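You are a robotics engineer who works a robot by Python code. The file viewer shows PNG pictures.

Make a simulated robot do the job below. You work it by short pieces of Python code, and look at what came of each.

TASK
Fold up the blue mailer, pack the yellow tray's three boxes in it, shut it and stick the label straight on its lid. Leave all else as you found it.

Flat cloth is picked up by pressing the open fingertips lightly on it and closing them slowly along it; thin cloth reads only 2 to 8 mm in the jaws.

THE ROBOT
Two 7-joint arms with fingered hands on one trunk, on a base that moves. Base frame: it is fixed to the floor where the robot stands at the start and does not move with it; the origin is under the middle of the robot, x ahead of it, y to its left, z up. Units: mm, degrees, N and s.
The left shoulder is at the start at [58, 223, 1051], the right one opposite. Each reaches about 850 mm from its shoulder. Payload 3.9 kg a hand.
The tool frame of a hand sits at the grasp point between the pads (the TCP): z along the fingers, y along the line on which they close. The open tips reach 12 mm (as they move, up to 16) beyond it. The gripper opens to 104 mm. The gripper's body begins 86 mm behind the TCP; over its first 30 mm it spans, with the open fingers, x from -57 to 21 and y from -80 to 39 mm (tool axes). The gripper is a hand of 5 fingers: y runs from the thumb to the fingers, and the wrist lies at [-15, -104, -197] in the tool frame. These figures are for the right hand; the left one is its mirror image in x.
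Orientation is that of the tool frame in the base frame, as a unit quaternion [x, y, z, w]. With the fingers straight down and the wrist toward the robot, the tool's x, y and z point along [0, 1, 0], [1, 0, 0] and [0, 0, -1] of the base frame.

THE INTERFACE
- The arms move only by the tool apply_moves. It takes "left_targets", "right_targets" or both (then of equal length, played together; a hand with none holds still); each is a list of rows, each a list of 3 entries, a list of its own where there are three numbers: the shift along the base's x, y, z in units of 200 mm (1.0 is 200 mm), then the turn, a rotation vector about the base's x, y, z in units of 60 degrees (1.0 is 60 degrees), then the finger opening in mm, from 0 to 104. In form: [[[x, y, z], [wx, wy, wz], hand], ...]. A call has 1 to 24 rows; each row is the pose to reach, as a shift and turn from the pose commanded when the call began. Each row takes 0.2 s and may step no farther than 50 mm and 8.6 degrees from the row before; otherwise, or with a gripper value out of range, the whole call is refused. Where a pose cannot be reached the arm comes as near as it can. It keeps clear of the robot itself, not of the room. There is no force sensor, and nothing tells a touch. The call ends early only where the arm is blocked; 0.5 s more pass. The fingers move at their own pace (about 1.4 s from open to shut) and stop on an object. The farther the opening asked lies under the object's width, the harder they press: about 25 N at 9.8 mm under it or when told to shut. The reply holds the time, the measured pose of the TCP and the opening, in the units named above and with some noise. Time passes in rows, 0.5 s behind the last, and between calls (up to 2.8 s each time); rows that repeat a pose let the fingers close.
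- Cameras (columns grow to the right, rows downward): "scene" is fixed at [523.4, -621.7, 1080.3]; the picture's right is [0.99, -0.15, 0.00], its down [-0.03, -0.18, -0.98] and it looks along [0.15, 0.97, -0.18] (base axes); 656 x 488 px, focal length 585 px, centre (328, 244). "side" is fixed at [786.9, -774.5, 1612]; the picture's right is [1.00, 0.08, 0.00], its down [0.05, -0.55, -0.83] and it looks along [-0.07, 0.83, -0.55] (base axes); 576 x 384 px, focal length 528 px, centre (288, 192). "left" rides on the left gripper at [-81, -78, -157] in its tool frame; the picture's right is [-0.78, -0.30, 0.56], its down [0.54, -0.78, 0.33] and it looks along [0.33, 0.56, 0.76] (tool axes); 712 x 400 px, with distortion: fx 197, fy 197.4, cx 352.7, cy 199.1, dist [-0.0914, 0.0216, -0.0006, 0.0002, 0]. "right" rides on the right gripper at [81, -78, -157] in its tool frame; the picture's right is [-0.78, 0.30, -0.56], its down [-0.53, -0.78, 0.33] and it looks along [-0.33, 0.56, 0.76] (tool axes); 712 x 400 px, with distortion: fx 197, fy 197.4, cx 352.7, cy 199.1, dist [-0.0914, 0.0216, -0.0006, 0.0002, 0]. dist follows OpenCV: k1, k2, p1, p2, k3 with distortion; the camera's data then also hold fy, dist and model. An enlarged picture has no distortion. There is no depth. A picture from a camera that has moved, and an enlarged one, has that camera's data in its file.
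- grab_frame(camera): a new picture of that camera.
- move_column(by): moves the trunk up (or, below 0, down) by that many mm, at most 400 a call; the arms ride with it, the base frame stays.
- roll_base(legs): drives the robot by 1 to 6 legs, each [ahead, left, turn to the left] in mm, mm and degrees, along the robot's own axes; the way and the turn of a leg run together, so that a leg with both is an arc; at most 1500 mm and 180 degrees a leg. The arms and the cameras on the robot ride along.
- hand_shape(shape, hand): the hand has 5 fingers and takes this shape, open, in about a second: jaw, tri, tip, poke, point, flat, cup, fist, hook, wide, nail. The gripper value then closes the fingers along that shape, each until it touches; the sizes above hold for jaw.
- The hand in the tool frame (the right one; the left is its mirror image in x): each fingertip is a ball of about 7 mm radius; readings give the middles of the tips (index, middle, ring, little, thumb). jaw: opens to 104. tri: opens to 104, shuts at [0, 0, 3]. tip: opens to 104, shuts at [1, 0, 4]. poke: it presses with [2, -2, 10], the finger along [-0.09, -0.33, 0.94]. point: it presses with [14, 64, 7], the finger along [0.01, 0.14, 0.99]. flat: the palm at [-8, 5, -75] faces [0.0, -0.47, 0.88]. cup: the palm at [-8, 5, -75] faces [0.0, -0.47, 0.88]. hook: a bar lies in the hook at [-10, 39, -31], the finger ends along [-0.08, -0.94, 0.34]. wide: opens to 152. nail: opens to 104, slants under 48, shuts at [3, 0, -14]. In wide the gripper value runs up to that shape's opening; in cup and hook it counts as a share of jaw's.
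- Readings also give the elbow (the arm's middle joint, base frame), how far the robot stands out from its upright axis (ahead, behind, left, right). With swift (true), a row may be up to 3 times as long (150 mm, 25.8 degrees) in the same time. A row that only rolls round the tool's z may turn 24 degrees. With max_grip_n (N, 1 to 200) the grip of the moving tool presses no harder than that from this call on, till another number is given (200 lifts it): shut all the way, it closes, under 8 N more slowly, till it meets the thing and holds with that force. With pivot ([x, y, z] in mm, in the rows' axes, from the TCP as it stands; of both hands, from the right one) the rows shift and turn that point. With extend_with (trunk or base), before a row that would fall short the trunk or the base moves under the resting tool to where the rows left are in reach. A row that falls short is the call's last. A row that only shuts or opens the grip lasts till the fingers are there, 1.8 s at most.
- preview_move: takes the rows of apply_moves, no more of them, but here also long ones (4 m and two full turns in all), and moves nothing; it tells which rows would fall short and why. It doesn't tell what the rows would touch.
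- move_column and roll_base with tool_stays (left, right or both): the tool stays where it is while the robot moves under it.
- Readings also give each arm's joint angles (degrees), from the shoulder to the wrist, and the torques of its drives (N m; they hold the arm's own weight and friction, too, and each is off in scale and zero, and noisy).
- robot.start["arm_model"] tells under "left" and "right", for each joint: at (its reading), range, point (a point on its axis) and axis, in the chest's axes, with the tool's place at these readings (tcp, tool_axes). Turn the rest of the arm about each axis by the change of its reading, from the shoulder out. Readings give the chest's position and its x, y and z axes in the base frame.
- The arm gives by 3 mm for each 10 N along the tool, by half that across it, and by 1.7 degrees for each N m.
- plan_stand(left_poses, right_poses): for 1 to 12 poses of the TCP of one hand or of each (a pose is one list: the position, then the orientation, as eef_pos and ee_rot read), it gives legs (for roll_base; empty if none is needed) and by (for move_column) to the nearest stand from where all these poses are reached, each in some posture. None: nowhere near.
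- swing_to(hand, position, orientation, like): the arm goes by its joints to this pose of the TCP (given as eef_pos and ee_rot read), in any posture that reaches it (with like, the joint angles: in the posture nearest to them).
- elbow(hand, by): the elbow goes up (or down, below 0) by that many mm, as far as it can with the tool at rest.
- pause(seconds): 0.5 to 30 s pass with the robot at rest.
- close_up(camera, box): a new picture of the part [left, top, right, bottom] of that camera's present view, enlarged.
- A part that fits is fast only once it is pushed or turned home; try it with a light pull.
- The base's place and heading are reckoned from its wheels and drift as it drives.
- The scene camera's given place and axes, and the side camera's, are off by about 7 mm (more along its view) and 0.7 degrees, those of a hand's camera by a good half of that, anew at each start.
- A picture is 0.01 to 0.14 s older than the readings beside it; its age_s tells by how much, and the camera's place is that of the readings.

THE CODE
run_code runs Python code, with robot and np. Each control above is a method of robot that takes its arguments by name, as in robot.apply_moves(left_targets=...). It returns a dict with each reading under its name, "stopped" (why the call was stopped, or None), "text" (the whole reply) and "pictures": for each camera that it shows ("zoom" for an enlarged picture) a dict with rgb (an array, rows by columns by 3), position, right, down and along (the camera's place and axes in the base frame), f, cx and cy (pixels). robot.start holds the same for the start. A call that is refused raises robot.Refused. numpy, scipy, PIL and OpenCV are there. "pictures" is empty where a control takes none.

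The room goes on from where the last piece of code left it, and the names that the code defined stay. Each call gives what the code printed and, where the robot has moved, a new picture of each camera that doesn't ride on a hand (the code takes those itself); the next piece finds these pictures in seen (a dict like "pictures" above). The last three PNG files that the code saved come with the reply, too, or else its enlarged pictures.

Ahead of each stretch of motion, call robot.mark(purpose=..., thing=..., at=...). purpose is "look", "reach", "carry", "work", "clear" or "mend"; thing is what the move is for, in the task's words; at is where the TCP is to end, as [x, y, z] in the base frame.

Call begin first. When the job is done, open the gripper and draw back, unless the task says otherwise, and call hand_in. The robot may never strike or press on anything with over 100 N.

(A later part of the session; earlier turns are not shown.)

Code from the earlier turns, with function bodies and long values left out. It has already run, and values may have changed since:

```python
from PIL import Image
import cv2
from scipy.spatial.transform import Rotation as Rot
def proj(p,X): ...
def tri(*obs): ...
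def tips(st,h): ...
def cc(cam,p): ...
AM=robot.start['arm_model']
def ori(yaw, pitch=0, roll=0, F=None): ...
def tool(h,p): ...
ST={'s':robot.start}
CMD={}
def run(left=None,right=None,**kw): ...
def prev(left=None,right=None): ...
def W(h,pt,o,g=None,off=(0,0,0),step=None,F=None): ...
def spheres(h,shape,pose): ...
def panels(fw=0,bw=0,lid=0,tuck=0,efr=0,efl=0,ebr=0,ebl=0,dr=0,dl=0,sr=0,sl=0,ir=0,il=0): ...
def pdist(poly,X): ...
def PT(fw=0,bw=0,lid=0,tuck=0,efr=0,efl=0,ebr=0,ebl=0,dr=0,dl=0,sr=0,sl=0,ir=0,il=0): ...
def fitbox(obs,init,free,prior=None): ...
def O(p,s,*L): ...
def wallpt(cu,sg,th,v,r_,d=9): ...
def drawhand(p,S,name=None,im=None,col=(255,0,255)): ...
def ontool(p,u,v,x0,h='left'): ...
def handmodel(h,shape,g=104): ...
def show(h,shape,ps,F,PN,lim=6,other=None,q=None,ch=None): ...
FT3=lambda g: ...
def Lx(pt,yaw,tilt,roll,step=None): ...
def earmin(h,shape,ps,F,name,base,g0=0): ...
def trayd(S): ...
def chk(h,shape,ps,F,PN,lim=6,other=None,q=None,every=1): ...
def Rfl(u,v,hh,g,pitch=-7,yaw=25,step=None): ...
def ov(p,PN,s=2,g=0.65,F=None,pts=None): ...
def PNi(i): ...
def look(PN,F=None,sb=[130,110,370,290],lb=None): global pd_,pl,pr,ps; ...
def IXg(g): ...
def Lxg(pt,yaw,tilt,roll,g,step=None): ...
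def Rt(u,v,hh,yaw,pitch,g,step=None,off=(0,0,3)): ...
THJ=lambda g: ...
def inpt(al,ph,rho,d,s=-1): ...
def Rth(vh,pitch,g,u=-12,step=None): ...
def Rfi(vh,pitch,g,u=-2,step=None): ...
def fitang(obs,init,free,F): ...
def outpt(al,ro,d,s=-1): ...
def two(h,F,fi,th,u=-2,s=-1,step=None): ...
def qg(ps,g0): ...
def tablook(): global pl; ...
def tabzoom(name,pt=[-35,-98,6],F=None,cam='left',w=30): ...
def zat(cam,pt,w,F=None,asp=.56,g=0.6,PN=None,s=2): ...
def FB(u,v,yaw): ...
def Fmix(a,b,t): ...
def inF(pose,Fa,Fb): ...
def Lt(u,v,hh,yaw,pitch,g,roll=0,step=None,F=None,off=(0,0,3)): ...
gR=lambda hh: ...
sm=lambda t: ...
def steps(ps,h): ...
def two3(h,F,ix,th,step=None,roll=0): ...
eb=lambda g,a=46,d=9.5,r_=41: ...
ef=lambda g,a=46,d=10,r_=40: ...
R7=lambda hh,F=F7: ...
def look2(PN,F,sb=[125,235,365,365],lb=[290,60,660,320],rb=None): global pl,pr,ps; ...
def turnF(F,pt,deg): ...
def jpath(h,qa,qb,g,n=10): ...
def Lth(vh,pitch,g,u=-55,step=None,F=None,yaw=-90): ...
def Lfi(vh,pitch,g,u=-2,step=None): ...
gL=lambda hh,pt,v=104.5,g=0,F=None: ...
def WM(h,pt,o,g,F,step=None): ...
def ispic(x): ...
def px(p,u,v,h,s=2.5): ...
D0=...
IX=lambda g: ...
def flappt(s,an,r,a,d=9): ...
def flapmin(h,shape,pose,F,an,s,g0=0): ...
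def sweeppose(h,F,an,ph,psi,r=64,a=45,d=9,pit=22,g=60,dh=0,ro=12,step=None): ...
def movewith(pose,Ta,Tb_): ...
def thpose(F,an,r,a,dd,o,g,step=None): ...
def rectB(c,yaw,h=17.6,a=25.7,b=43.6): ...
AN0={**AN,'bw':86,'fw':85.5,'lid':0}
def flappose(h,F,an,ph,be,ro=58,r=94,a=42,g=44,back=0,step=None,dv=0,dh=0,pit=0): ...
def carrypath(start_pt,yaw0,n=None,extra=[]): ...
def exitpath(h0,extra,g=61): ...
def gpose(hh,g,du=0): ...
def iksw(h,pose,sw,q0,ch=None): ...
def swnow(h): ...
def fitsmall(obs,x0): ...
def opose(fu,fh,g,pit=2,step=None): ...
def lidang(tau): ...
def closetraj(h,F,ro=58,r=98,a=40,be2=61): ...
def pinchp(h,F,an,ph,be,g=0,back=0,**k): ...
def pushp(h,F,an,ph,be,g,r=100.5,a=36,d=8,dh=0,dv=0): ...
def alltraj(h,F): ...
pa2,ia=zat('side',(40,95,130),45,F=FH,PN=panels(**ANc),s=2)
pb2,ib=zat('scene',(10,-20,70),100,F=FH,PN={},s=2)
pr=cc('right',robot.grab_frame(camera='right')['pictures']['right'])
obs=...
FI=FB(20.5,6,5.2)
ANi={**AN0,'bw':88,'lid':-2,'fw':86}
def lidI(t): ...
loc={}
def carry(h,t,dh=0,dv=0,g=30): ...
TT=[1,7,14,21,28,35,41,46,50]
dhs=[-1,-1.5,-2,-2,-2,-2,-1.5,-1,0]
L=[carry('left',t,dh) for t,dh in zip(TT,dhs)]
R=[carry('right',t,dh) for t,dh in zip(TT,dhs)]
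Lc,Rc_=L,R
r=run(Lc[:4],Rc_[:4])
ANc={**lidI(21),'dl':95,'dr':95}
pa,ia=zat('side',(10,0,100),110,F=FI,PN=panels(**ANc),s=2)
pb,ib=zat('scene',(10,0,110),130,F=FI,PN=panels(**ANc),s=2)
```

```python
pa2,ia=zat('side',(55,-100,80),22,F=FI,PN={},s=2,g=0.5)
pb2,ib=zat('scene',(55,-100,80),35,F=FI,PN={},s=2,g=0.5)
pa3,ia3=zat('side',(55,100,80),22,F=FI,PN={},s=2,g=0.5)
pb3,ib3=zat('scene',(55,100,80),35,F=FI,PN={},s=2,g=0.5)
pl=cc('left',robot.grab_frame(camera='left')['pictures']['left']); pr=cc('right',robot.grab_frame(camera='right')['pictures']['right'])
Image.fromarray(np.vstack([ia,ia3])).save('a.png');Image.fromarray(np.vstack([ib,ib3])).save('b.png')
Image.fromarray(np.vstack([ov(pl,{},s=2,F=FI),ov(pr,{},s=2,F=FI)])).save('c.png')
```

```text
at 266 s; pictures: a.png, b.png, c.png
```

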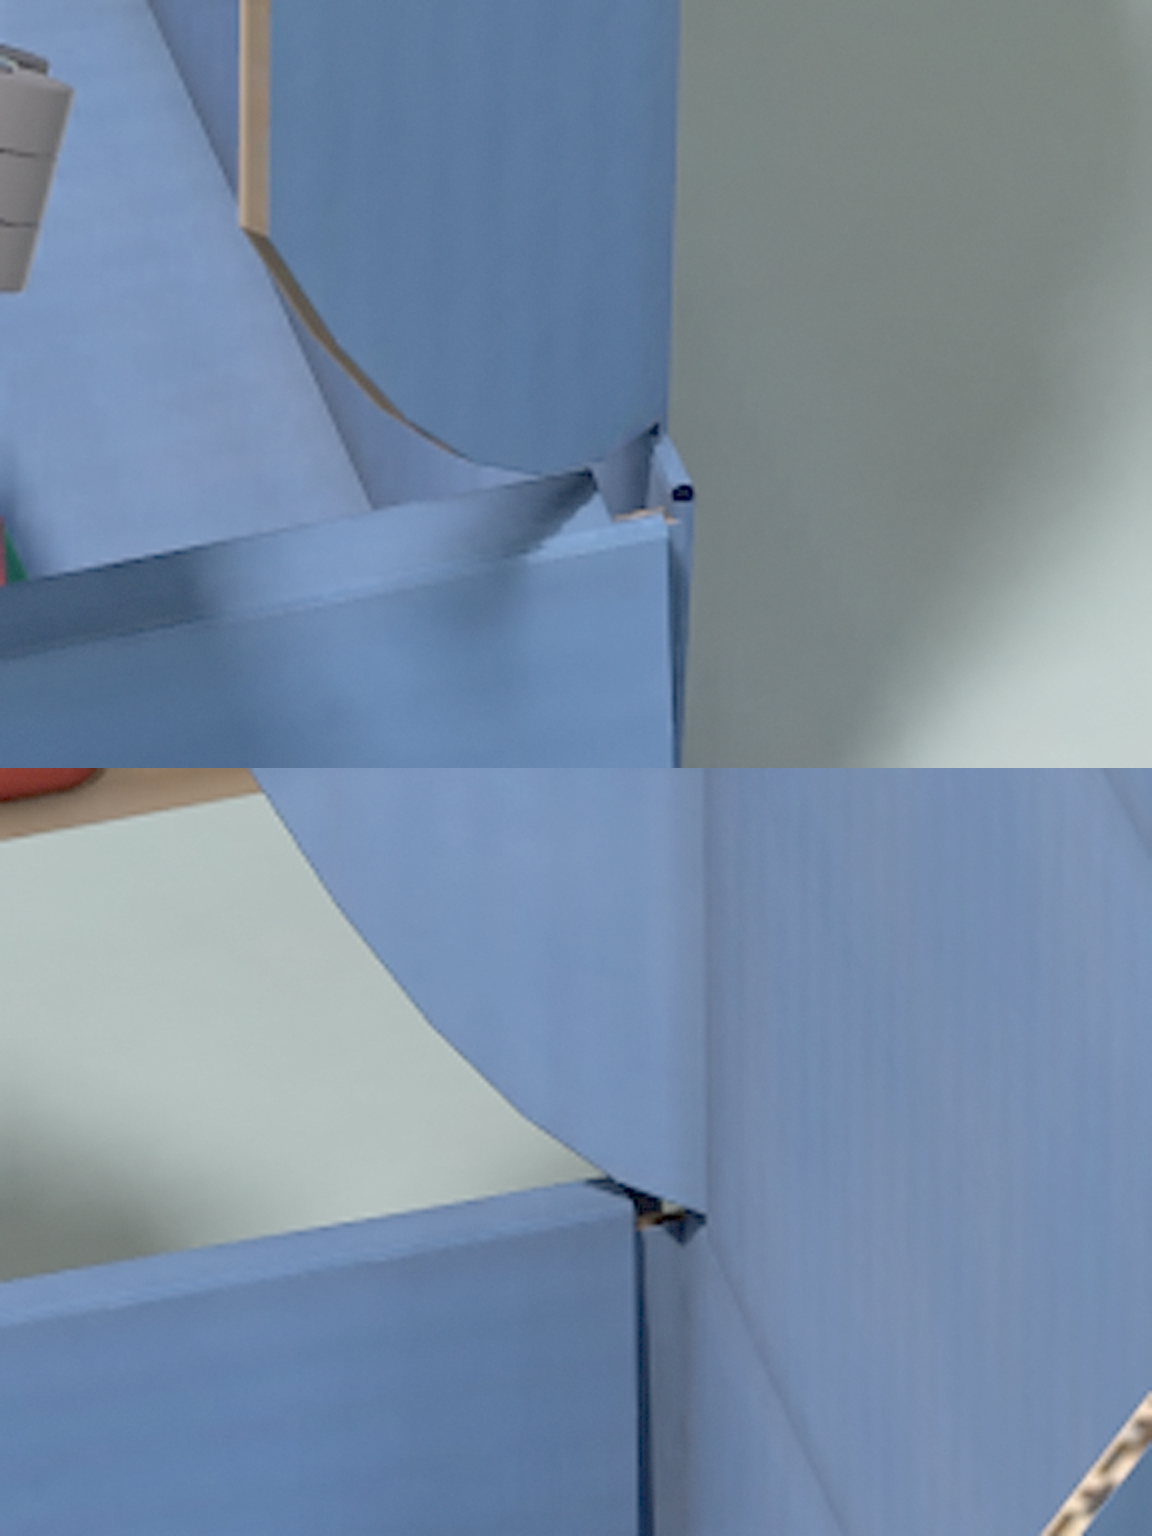

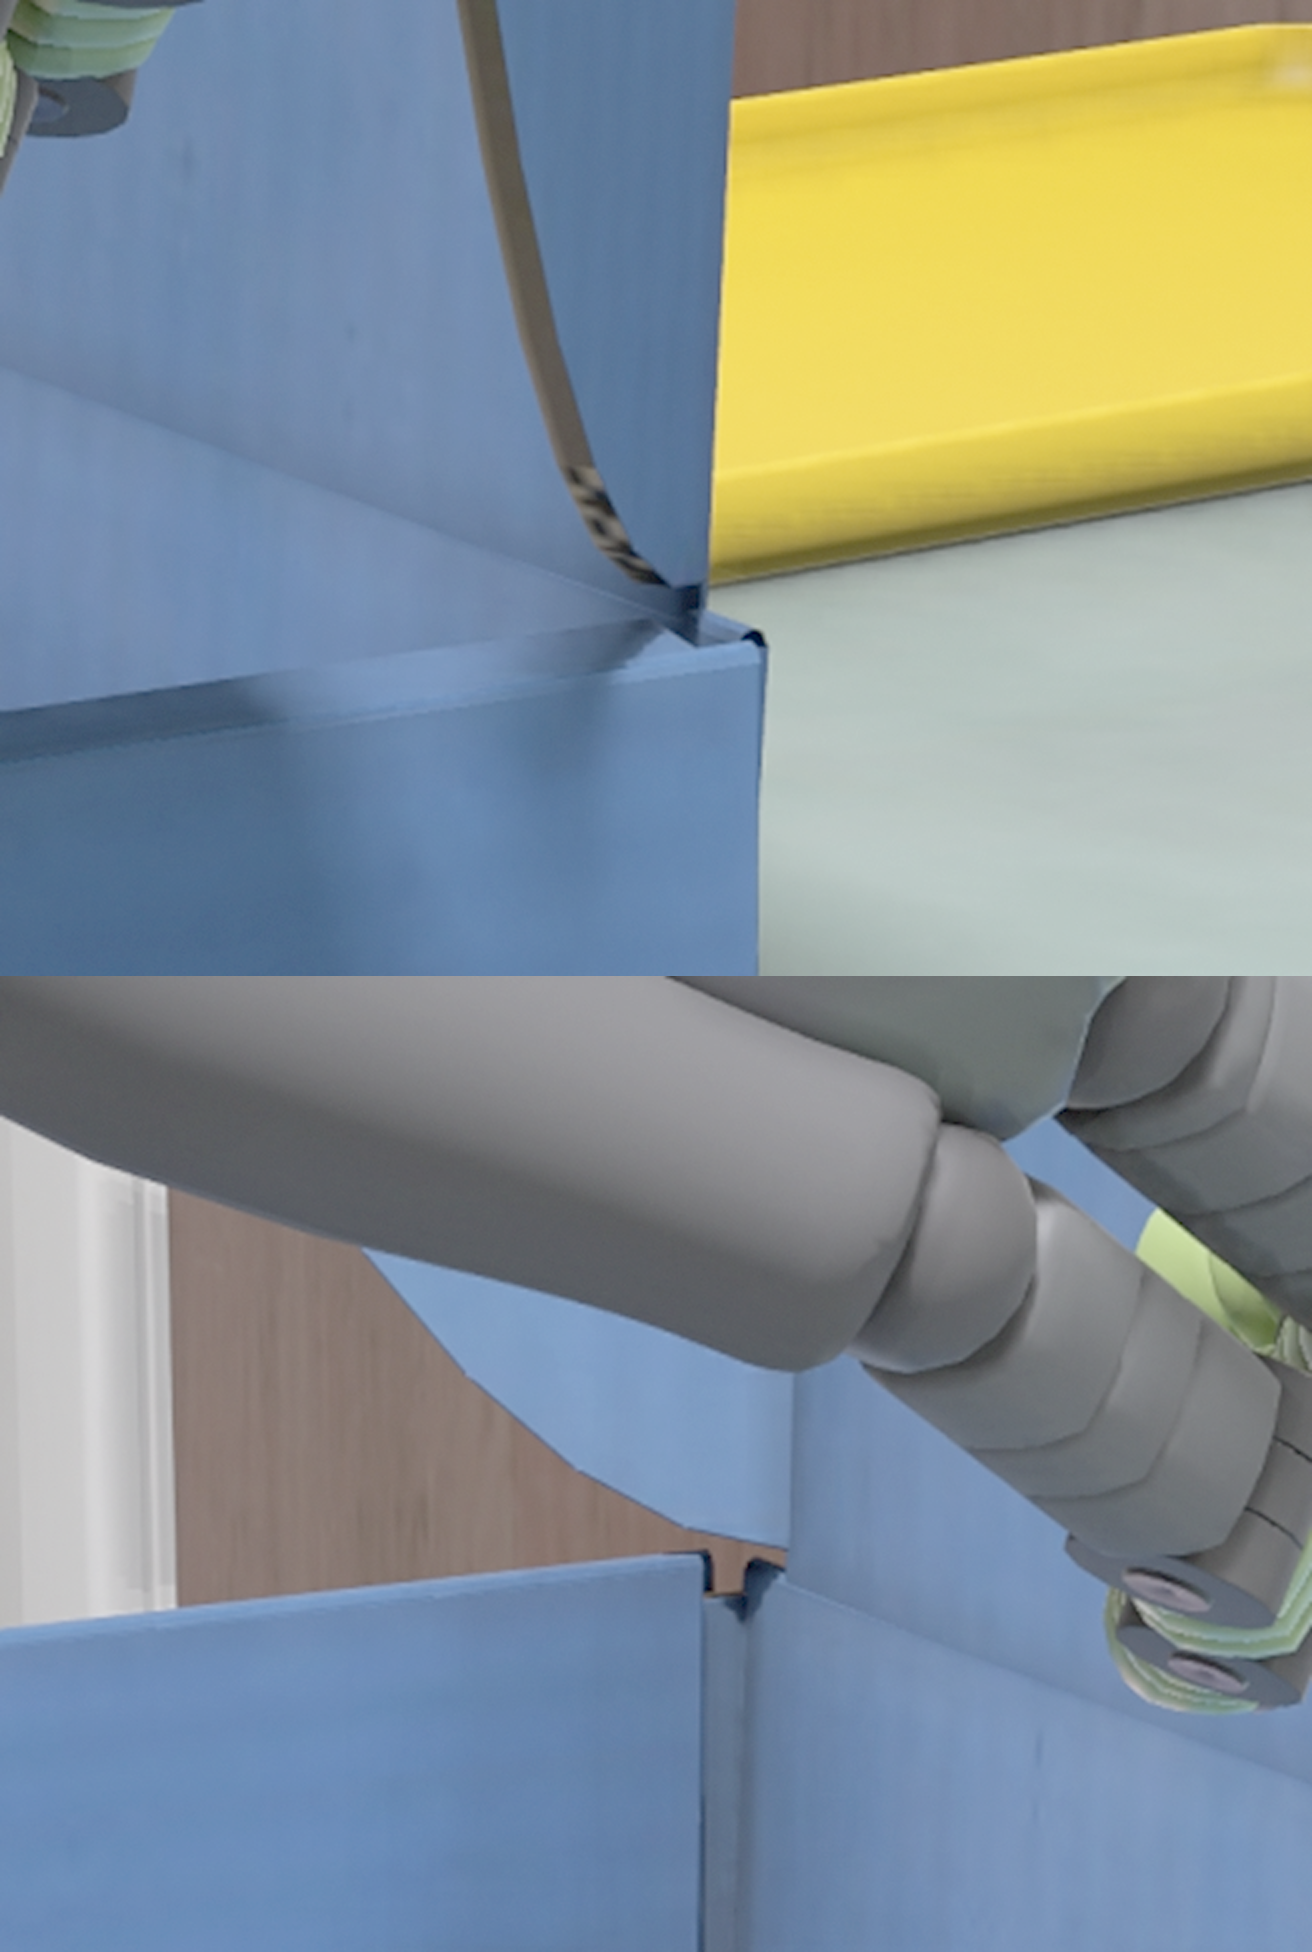

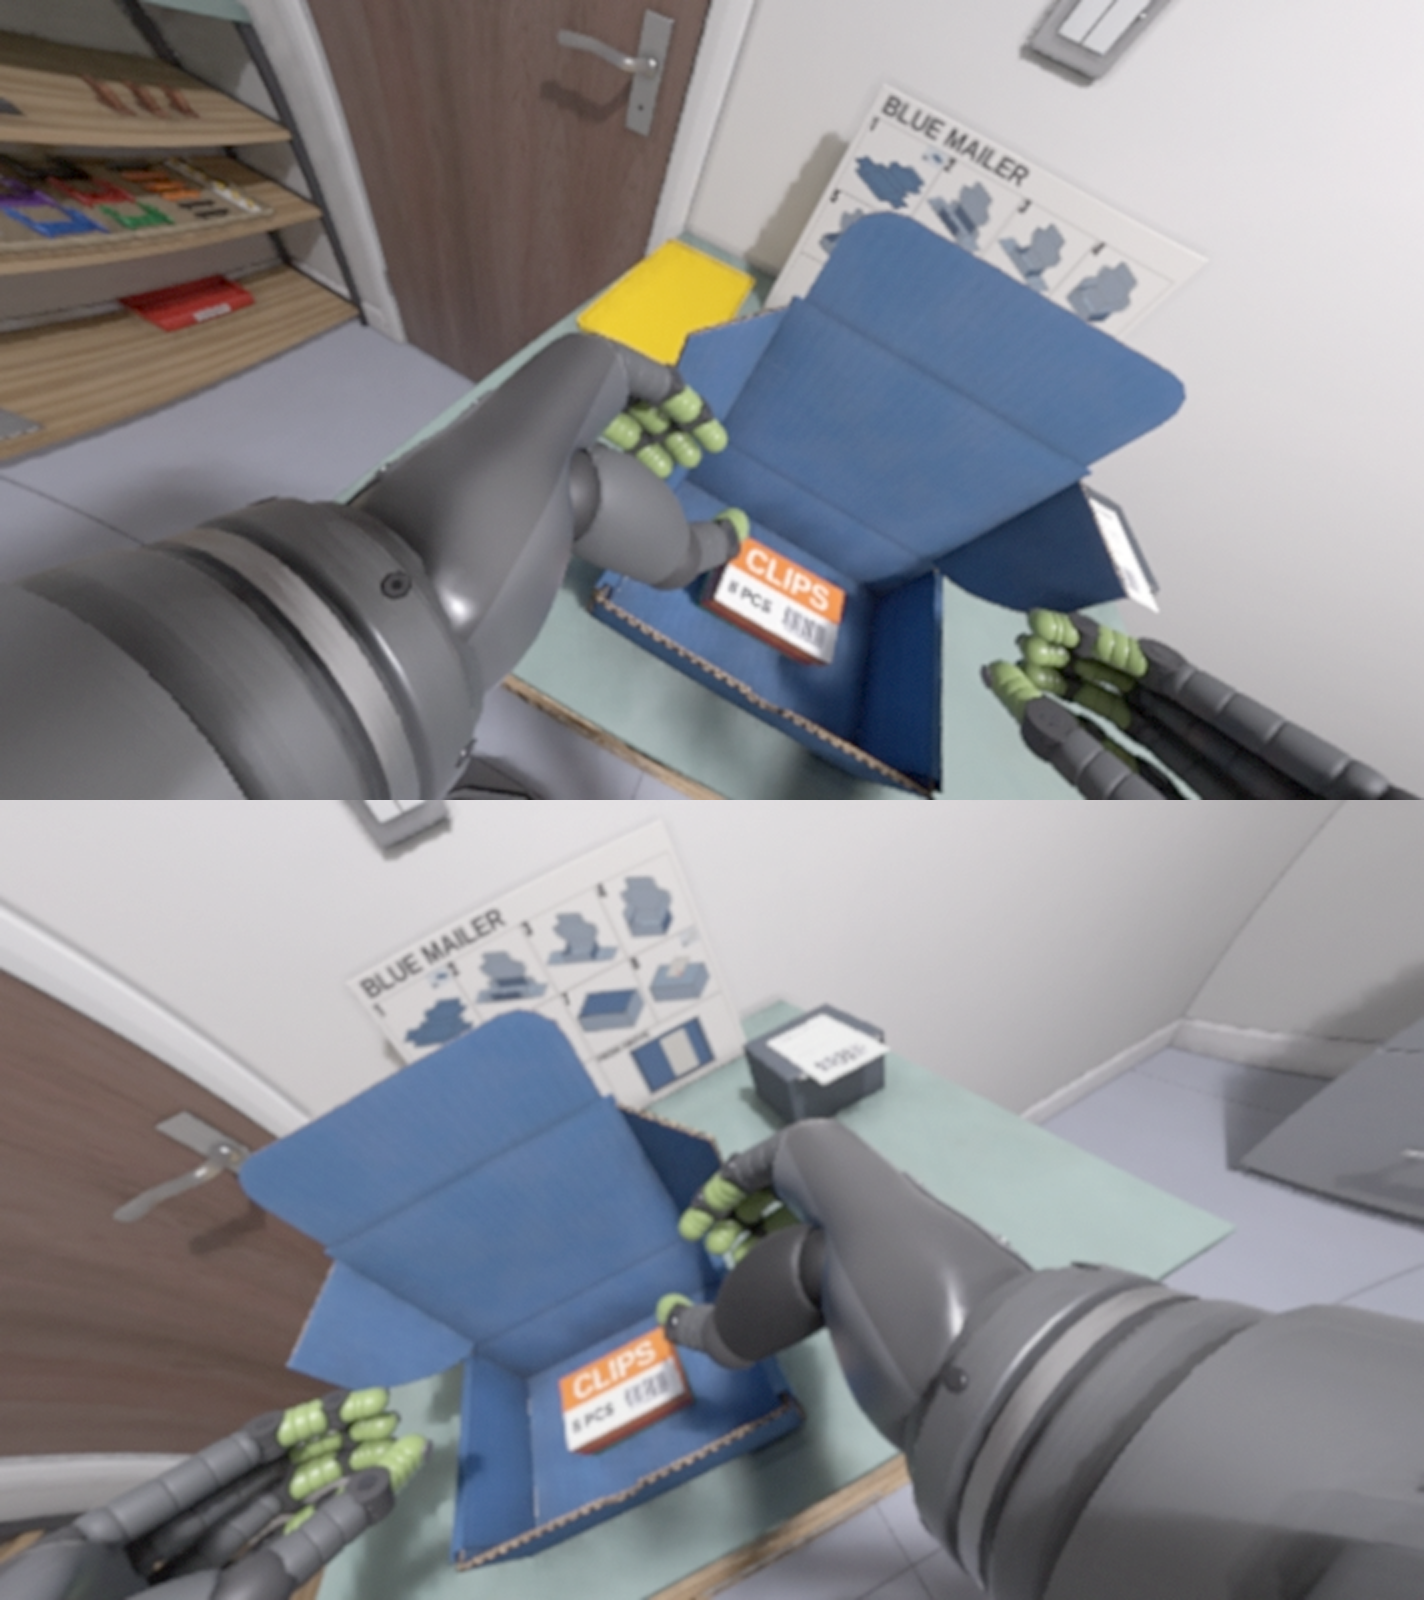

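```python
r=ST['s']; tl=FI.l(tips(r,'left'))
p1,i1=zat('side',tl[0]+[-5,0,5],20,F=FI,PN={},s=2,g=0.7)
pts=[tips(r,'left')[k] for k in range(4)]
for P in pts:
    c=proj(p1,P)*2; rad=7*p1['f']/((P-p1['position'])@p1['along'])*2
    cv2.circle(i1,(int(c[0]),int(c[1])),int(rad),(255,0,0),1)
Image.fromarray(i1).save('a.png')
p2,i2=zat('left',tl[0]+[-5,0,5],50,F=FI,PN={},s=2,g=0.7)
for P in pts:
    c=proj(p2,P)*2; rad=7*p2['f']/((P-p2['position'])@p2['along'])*2
    cv2.circle(i2,(int(c[0]),int(c[1])),int(rad),(255,0,0),1)
p3,i3=zat('right',tl[0]+[-5,0,5],40,F=FI,PN={},s=2,g=0.7)
for P in pts:
    c=proj(p3,P)*2; rad=7*p3['f']/((P-p3['position'])@p3['along'])*2
    cv2.circle(i3,(int(c[0]),int(c[1])),int(rad),(255,0,0),1)
Image.fromarray(i2).save('b.png');Image.fromarray(i3).save('c.png')
print(r['left_fingertips'],r['right_fingertips'])
```

```text
[[-5.7, 21.0, 4.3], [10.3, 22.0, 3.9], [26.9, 22.3, 0.5], [42.2, 24.9, -13.0], [0.0, -22.9, 2.5]] [[6.3, 21.5, 3.8], [-10.1, 22.1, 3.5], [-27.0, 21.6, 0.7], [-41.6, 24.4, -11.3], [0.0, -23.7, 3.4]]
at 266 s; pictures: a.png, b.png, c.png
```

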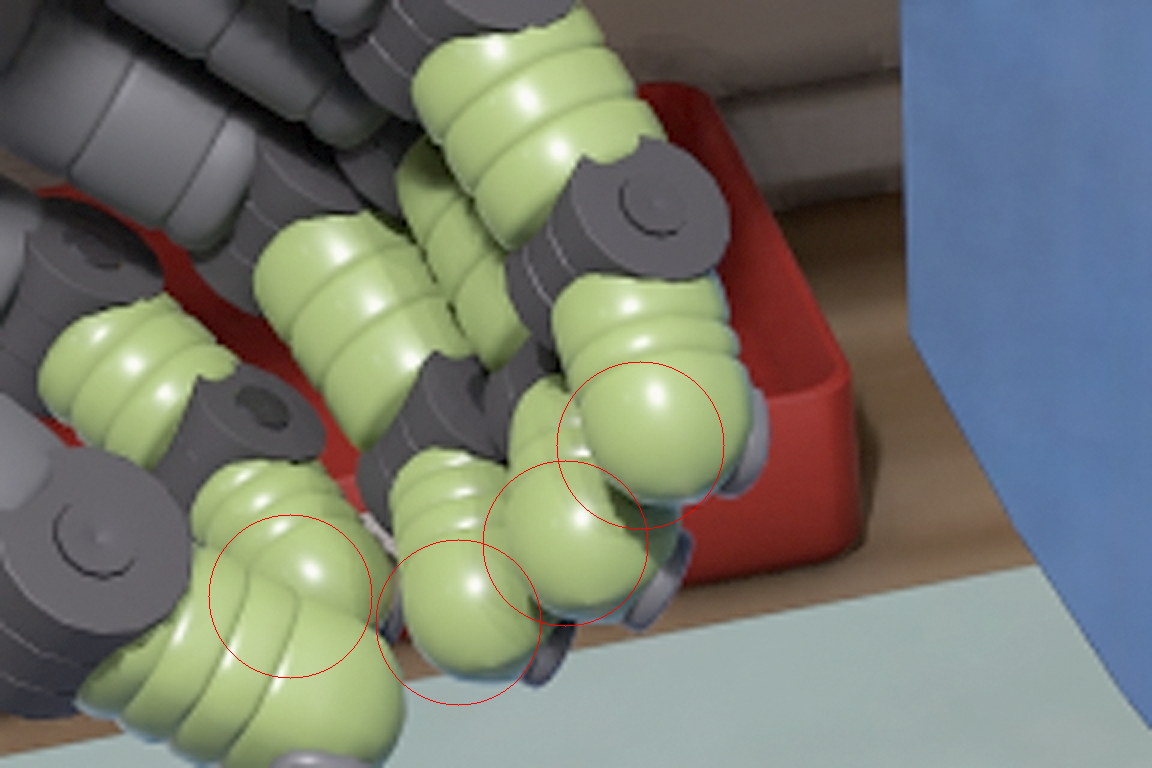

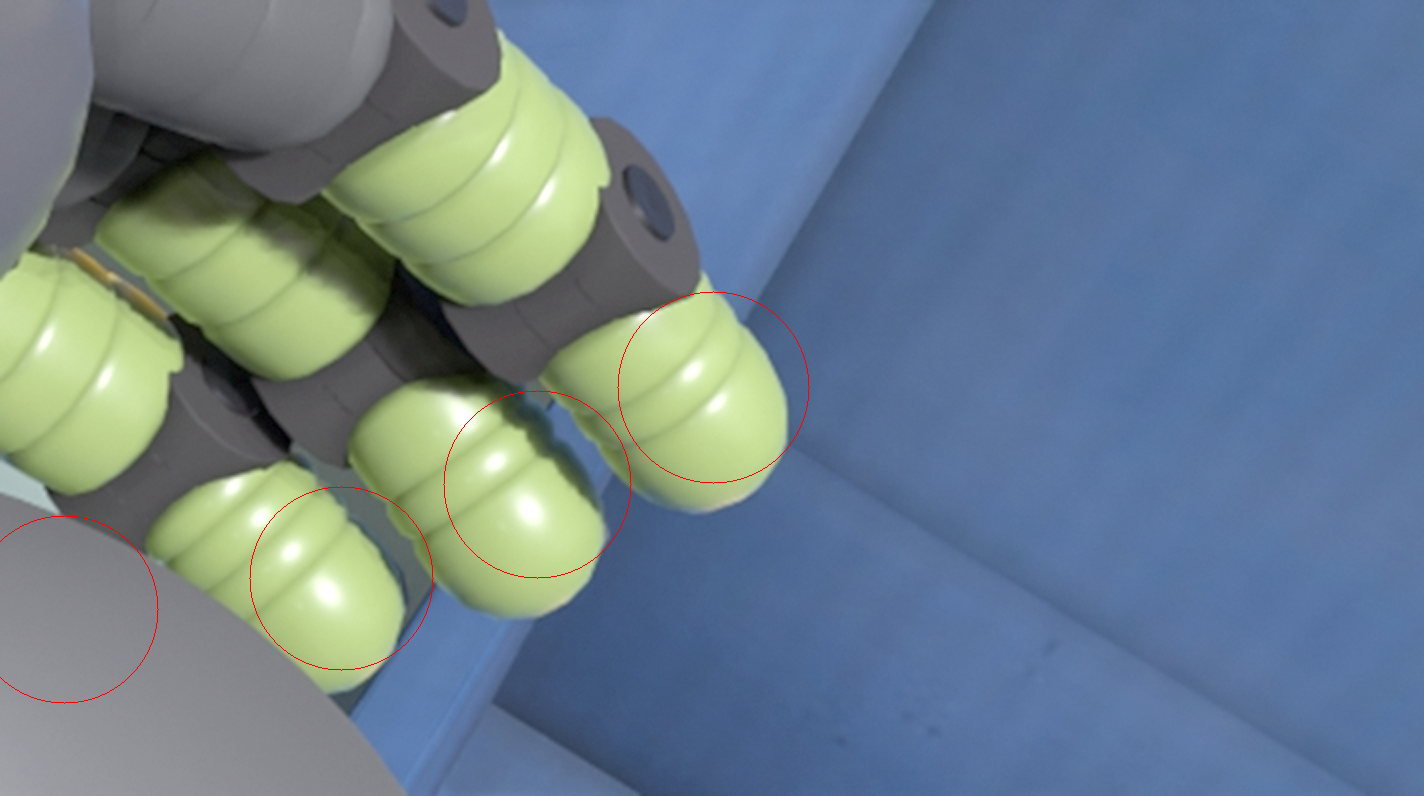

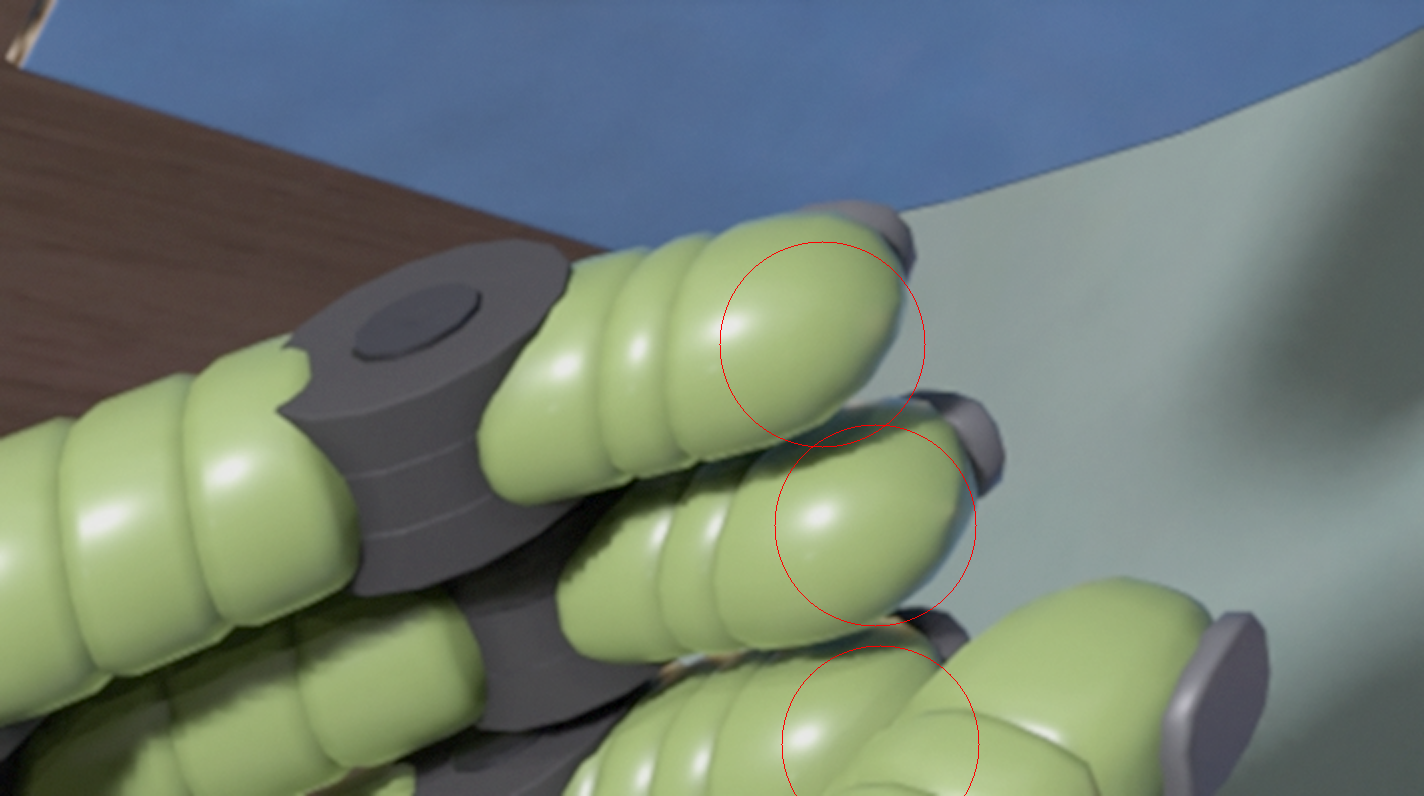

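```python
p4,i4=zat('left',(55,-100,72),30,F=FI,PN={},s=2,g=0.45)
p5,i5=zat('right',(55,100,72),30,F=FI,PN={},s=2,g=0.5)
Image.fromarray(i4).save('a.png');Image.fromarray(i5).save('b.png')
pa,ia=zat('side',(10,0,120),115,F=FI,PN={},s=2)
pb,ib=zat('scene',(10,0,125),140,F=FI,PN={},s=2)
Image.fromarray(np.vstack([np.pad(ia,((0,0),(0,160),(0,0))),ib])).save('c.png')
print(FI.l(p4['position']),FI.l(p5['position']),FI.l(pa['position']),FI.l(pb['position']))
```

```text
[-138.9  102.4  298.2] [-145.1 -102.7  301.8] [-207.5 -975.2  797.4] [-375.1 -720.2  257.1]
at 266 s; pictures: a.png, b.png, c.png
```

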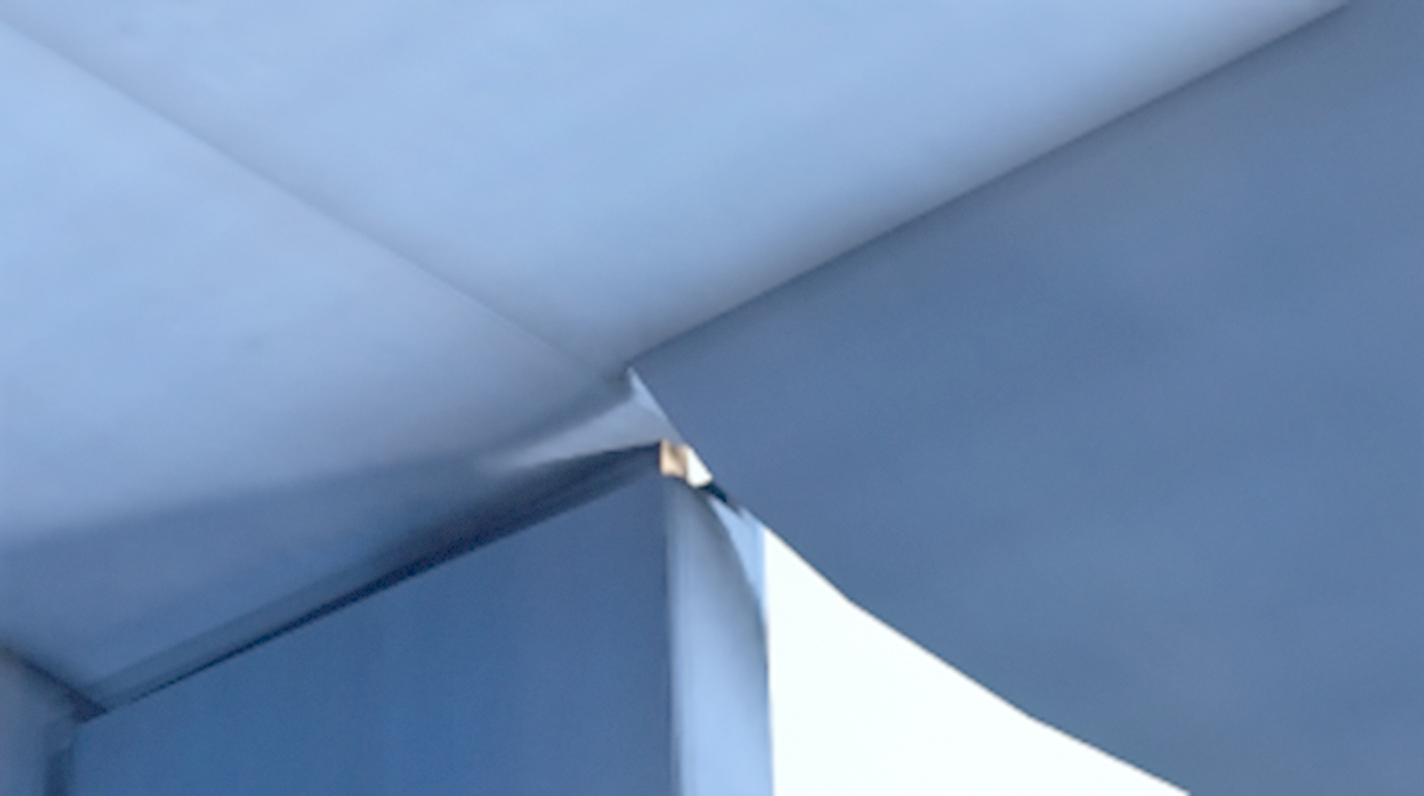

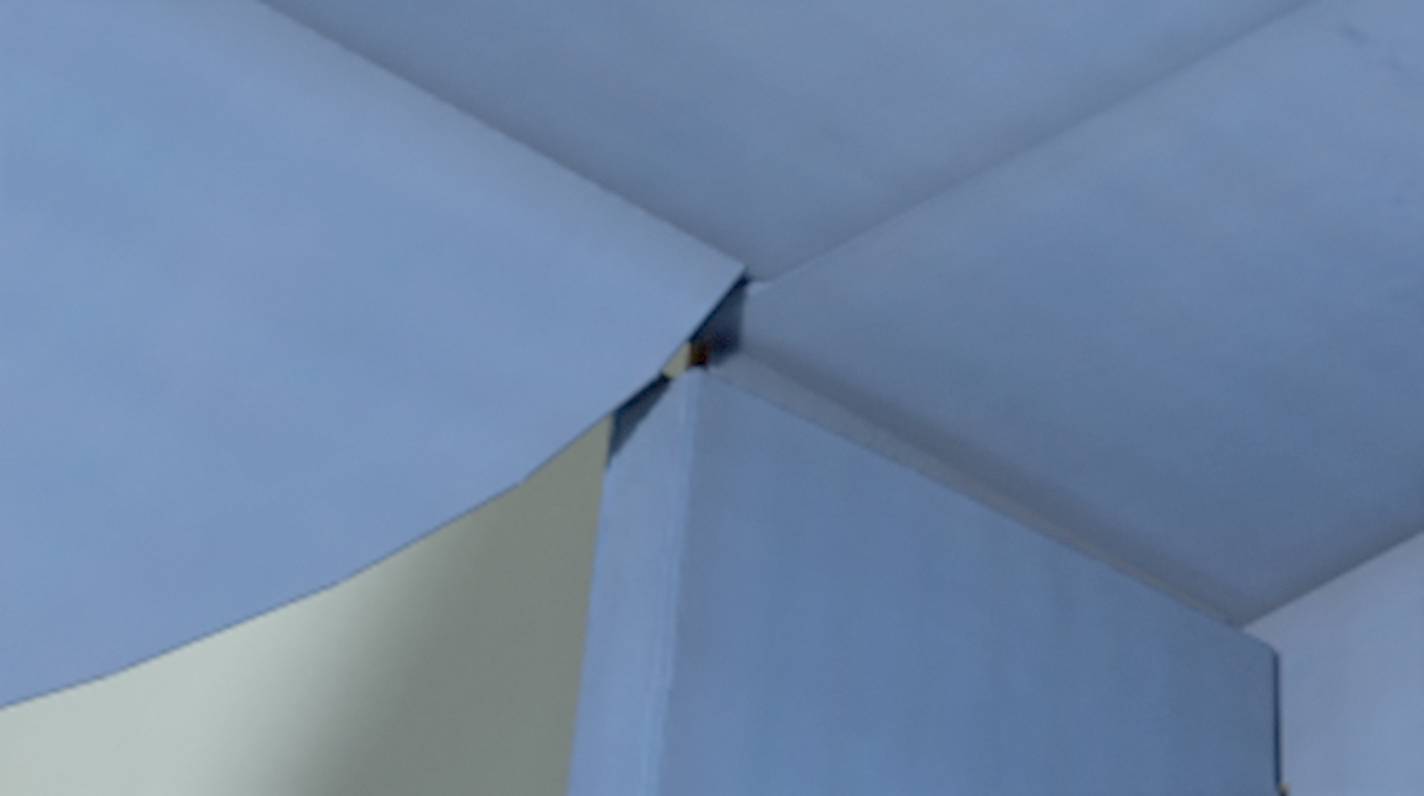

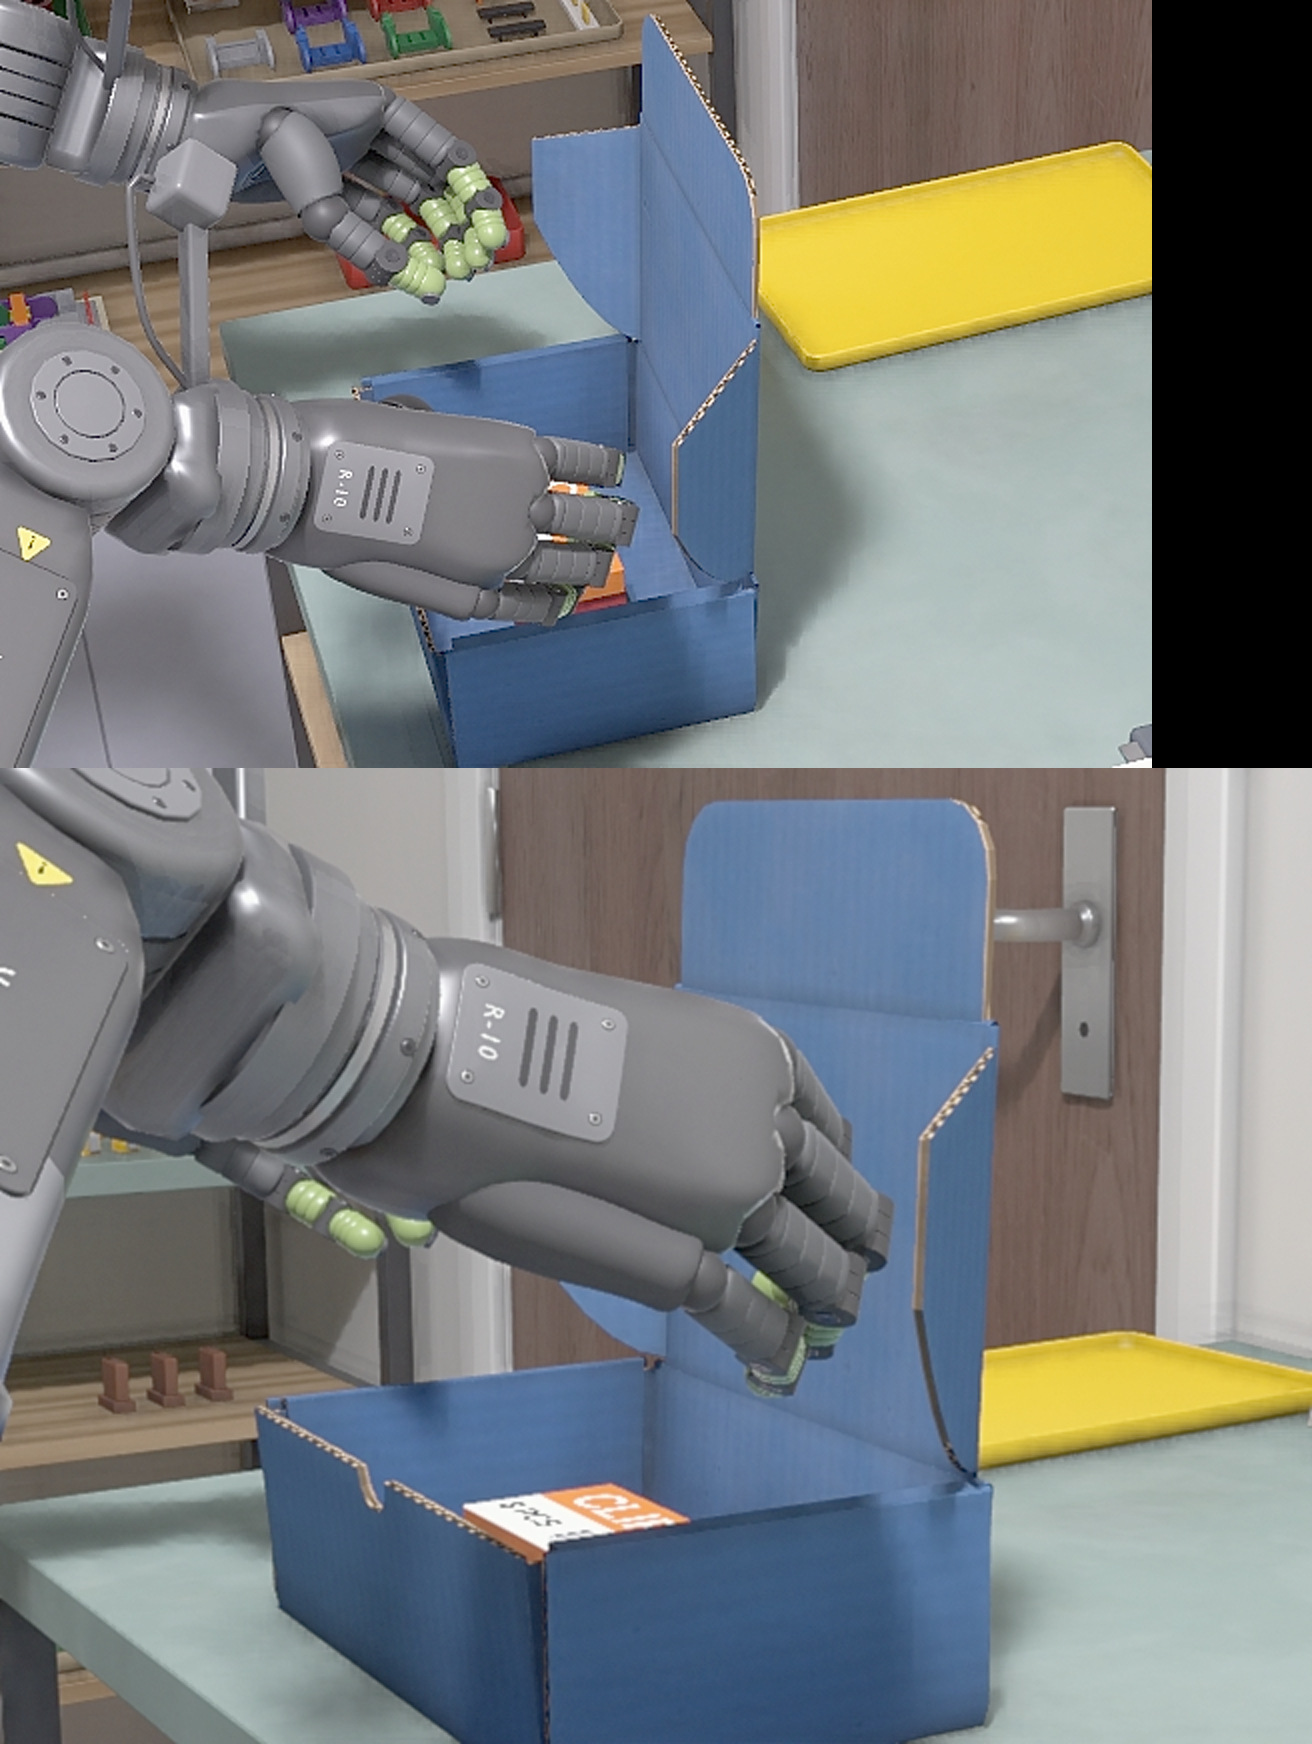

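```python
def T(*L): 
    X=tri([(p,u/2,v/2) for p,u,v in L]) if True else None
    return X
try:
    for n,L in(('Lwall',[(pa3,634,442),(pb3,700,582),(p5,698,368)]),('Lroot',[(pa3,706,439),(pb3,788,573),(p5,745,265)]),('Rwall',[(pa2,592,473),(p4,668,477)]),('Rroot',[(pa2,652,423),(p4,627,365)])):
        X=T(*L); print(n,X, FI.l(X[0] if isinstance(X,tuple) else X))
except Exception as e: print(e)
obs=O(pa,2,(533,139,'dustl',(237,156,1.5)),(535,216,'dustl',(192,156,1.5)),(640,126,'dustl',(257,97.5,1.5)),(758,325,'lid',(264.5,-97.5,1.5)),(755,341,'dustr',(257,-97.5,1.5)),(675,445,'dustr',(237,-156,1.5)),(675,533,'dustr',(192,-156,1.5)),(755,709,'floor',(67.5,-108.5,0)),(756,588,'outr',(68,-177.5,0.5)),(432,650,'front',(-134.5,-105.5,1.5)),(354,389,'front',(-134.5,105.5,1.5)))+\
O(pb,2,(923,1140-768,'dustr',(237,-156,1.5)),(919,1309-768,'dustr',(192,-156,1.5)),(995,1023-768,'lid',(264.5,-97.5,1.5)),(677,985-768,'lid',(264.5,97.5,1.5)),(258,1408-768,'front',(-134.5,105.5,1.5)),(533,1558-768,'front',(-134.5,-105.5,1.5)),(279,1607-768,'floor',(-67,105.5,0)),(986,1723-768,'floor',(67.5,-108.5,0)),(991,1487-768,'outr',(68,-177.5,0.5)))+\
O(pr,2,(288,1365-800,'dustl',(237,156,1.5)),(326,1250-800,'lid',(264.5,97.5,1.5)),(612,1097-800,'lid',(264.5,-97.5,1.5)),(458,1566-800,'front',(-134.5,105.5,1.5)),(790,1402-800,'front',(-134.5,-105.5,1.5)))+\
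O(pl,2,(1125,592,'dustr',(237,-156,1.5)),(795,297,'lid',(264.5,97.5,1.5)),(1090,472,'lid',(264.5,-97.5,1.5)),(595,595,'front',(-134.5,105.5,1.5)),(937,795,'front',(-134.5,-105.5,1.5)))
d=fitbox(obs,{**D0,'u':10,'v':5,'yaw':5,'dl':52,'dr':52,'fw':85.5,'bw':86},['u','v','yaw','bw','lid','fw','dl','dr'])
```

```text
tuple indices must be integers or slices, not str
{'u': 13.9, 'v': 10.6, 'yaw': 3.6, 'bw': 87.1, 'lid': 0.6, 'fw': 84.7, 'dl': 47.9, 'dr': 51.0} res [0.7 1.  0.9 1.  0.7 0.8 1.2 0.4 1.6 0.9 1.4 0.3 0.9 0.9 1.4 0.4 2.  2.1 0.7 1.4 0.8 2.2 1.1 2.1 0.6 4.2 5.5 5.6 3.4 2.6]
at 266 s; pictures: none, as the robot has not moved
```

```python
FJ=FB(13.9,9.5,3.6)
def T(*L): return tri(*[(p,u/2,v/2) for p,u,v in L])
for n,L in(('Lwall',[(pa3,634,442),(pb3,700,582),(p5,698,368)]),('Lroot',[(pa3,706,439),(pb3,788,573),(p5,745,265)]),('Rwall',[(pa2,592,473),(p4,668,477)]),('Rroot',[(pa2,652,423),(p4,627,365)])):
    X,e=T(*L); print(n,FJ.l(X).round(1),e)
# strip edges and front corners for lateral centre
for n,L in(('frontL',[(pa,354,389),(pb,258,1408-768),(pr,458,1566-800)]),('frontR',[(pa,432,650),(pb,533,1558-768),(pr,790,1402-800)]),('lidL',[(pb,677,985-768),(pr,326,1250-800),(pa,639,115)]),('lidR',[(pa,758,325),(pb,995,1023-768),(pr,612,1097-800)]),('flapL',[(pa,533,139),(pr,288,1365-800)]),('flapR',[(pa,675,445),(pb,923,1140-768)])):
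    X,e=T(*L); print(n,FJ.l(X).round(1),e)
print(AM['left']['range'],AM['right']['range'])
```

```text
Lwall [ 63.9 103.   70.9] [0.7, 0.5, 0.3]
Lroot [70.2 98.8 72. ] [0.3, 0.2, 0.3]
Rwall [  61.2 -101.6   68.8] [3.2, 3.2]
Rroot [ 67.8 -97.6  69.6] [3.0, 3.0]
frontL [-71.9 108.   68. ] [1.5, 0.6, 1.2]
frontR [ -72.3 -104.3   69. ] [1.1, 1.4, 0.3]
lidL [ 74.6  95.5 200.7] [0.4, 1.0, 0.6]
lidR [ 76.1 -96.  198.9] [0.6, 0.8, 1.3]
flapL [ 30.4 135.5 174.2] [0.6, 0.6]
flapR [  29.9 -132.4  173.3] [0.2, 0.2]
[[-66.0, 170.0], [-23.0, 147.0], [-147.0, 147.0], [2.0, 144.0], [-164.0, 164.0], [-115.0, 115.0], [-172.0, 172.0]] [[-66.0, 170.0], [-23.0, 147.0], [-147.0, 147.0], [2.0, 144.0], [-164.0, 164.0], [-115.0, 115.0], [-172.0, 172.0]]
at 266 s; pictures: none, as the robot has not moved
```

```python
FJ=FB(14,10.3,3.6); ANj={**AN0,'bw':87,'lid':0.3,'fw':85,'dl':49,'dr':51}
def lidJ(t,ph=96):
    bw=float(np.clip(87+(t+2.7)*0.25,87,92)); return {**ANj,'bw':bw,'lid':t-(bw-90),'dl':ph,'dr':ph}
def o3(h,F,psi,rho,rot):
    s=1 if h=='left' else -1
    return F.R@Rot.from_euler('y',-rot,degrees=True).as_matrix()@F.R.T@ori(s*psi,0,-s*rho,F=F)
def thp(h,F,an,ph,psi,rho,rot,g,r=90,a=42,d=8.5,dx=(0,0,0),step=None):
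    s=1 if h=='left' else -1
    return W(h,flappt(s,{**an,('dl' if s>0 else 'dr'):ph},r,a,d)+np.array(dx)*[1,s,1],o3(h,F,psi,rho,rot),g,THJ(g),F=F,step=step)
def gaps(h,pose,F,an):
    S=spheres(h,'jaw',pose); PN=panels(**an); out={}
    for k,Sx in S.items():
        X=F.l(Sx[:,:3]); dd={n:(pdist(p,X)-Sx[:,3]-1).min() for n,p in PN.items()}; n=min(dd,key=dd.get)
        if dd[n]<25: out[k]=f'{n}:{dd[n]:.1f}'
    return out
for h in('left','right'):
    q=np.array(ST['s'][h+'_joint angles']); print(h,'swivel',swnow(h))
    for rho in(45,55):
      for t,rot in((-2.7,0),(25,22),(52,45)):
        an=lidJ(t); p_=thp(h,FJ,an,96,-28,rho,rot,43)
        q1,e,sw,E_=iksw(h,p_,swnow(h),q); S=spheres(h,'jaw',p_)
        il=np.linalg.inv(PT(**an)['lid'])@np.r_[FJ.l(S['index'][-1,:3]),1]
        print(rho,t,q1.round(0),round(e,1),round(sw),E_.round(0),'idx r,v,n',(il[:3]-[134.5,0,1.5]).round(0),gaps(h,p_,FJ,an))
```

```text
left swivel 52.87513630536982
45 -2.7 [ 53.  36. -40.  82.  92. -64.  16.] 0.0 53 [-233.  403.  214.] idx r,v,n [95. 69. -6.] {'index': 'lid:-2.1', 'middle': 'lid:4.1', 'ring': 'lid:11.2', 'little': 'dustl:25.0', 'thumb': 'dustl:-0.0'}
45 25 [ 34.  42. -32. 105.  79. -48.   9.] 0.0 53 [-305.  432.  171.] idx r,v,n [90. 69. -7.] {'index': 'lid:-1.8', 'middle': 'lid:3.2', 'ring': 'lid:9.3', 'little': 'lid:23.2', 'thumb': 'dustl:-0.0'}
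45 52 [ 16.  42. -27. 113.  75. -28. -14.] 0.0 53 [-375.  435.  137.] idx r,v,n [87. 69. -7.] {'index': 'lid:-1.9', 'middle': 'lid:2.3', 'ring': 'lid:7.6', 'little': 'lid:21.6', 'thumb': 'dustl:-0.0'}
55 -2.7 [ 51.  36. -39.  78. 102. -62.  11.] 0.0 53 [-238.  402.  207.] idx r,v,n [96. 70. -7.] {'index': 'lid:-1.8', 'middle': 'lid:3.4', 'ring': 'lid:9.7', 'little': 'dustl:22.3', 'thumb': 'dustl:-0.0'}
55 25 [ 34.  42. -31.  98.  95. -47.  -1.] 0.0 53 [-305.  429.  168.] idx r,v,n [91. 70. -7.] {'index': 'lid:-1.5', 'middle': 'lid:2.4', 'ring': 'lid:7.5', 'little': 'lid:19.9', 'thumb': 'dustl:-0.0'}
55 52 [ 18.  42. -26. 105. -80.  33. 148.] 0.0 53 [-365.  432.  137.] idx r,v,n [88. 70. -7.] {'index': 'lid:-1.5', 'middle': 'lid:1.4', 'ring': 'lid:5.6', 'little': 'lid:17.8', 'thumb': 'dustl:0.0'}
right swivel 54.84505393341641
45 -2.7 [ 61.  30. -48.  72.  98. -66.   7.] 0.0 55 [-203. -379.  233.] idx r,v,n [ 95. -69.  -6.] {'index': 'lid:-2.1', 'middle': 'lid:4.1', 'ring': 'lid:11.2', 'little': 'dustr:25.0', 'thumb': 'dustr:-0.0'}
45 25 [ 44.  39. -41.  96.  89. -48.  -0.] 0.0 55 [-273. -423.  185.] idx r,v,n [ 90. -69.  -7.] {'index': 'lid:-1.8', 'middle': 'lid:3.2', 'ring': 'lid:9.3', 'little': 'lid:23.2', 'thumb': 'dustr:-0.0'}
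45 52 [ 26.  42. -36. 105. -89.  29. 153.] 0.0 55 [-339. -435.  148.] idx r,v,n [ 87. -69.  -7.] {'index': 'lid:-1.9', 'middle': 'lid:2.3', 'ring': 'lid:7.6', 'little': 'lid:21.6', 'thumb': 'dustr:0.0'}
55 -2.7 [ 60.  30. -48.  66. 109. -65.   3.] 0.0 55 [-205. -376.  227.] idx r,v,n [ 96. -70.  -7.] {'index': 'lid:-1.8', 'middle': 'lid:3.4', 'ring': 'lid:9.7', 'little': 'dustr:22.3', 'thumb': 'dustr:-0.0'}
55 25 [ 44.  38. -41.  89. 104. -50. -10.] 0.0 55 [-270. -418.  183.] idx r,v,n [ 91. -70.  -7.] {'index': 'lid:-1.5', 'middle': 'lid:2.4', 'ring': 'lid:7.5', 'little': 'lid:19.9', 'thumb': 'dustr:-0.0'}
55 52 [ 29.  40. -36.  97. -69.  37. 139.] 0.0 55 [-327. -429.  149.] idx r,v,n [ 88. -70.  -7.] {'index': 'lid:-1.5', 'middle': 'lid:1.4', 'ring': 'lid:5.6', 'little': 'lid:17.8', 'thumb': 'dustr:0.0'}
at 266 s; pictures: none, as the robot has not moved
```

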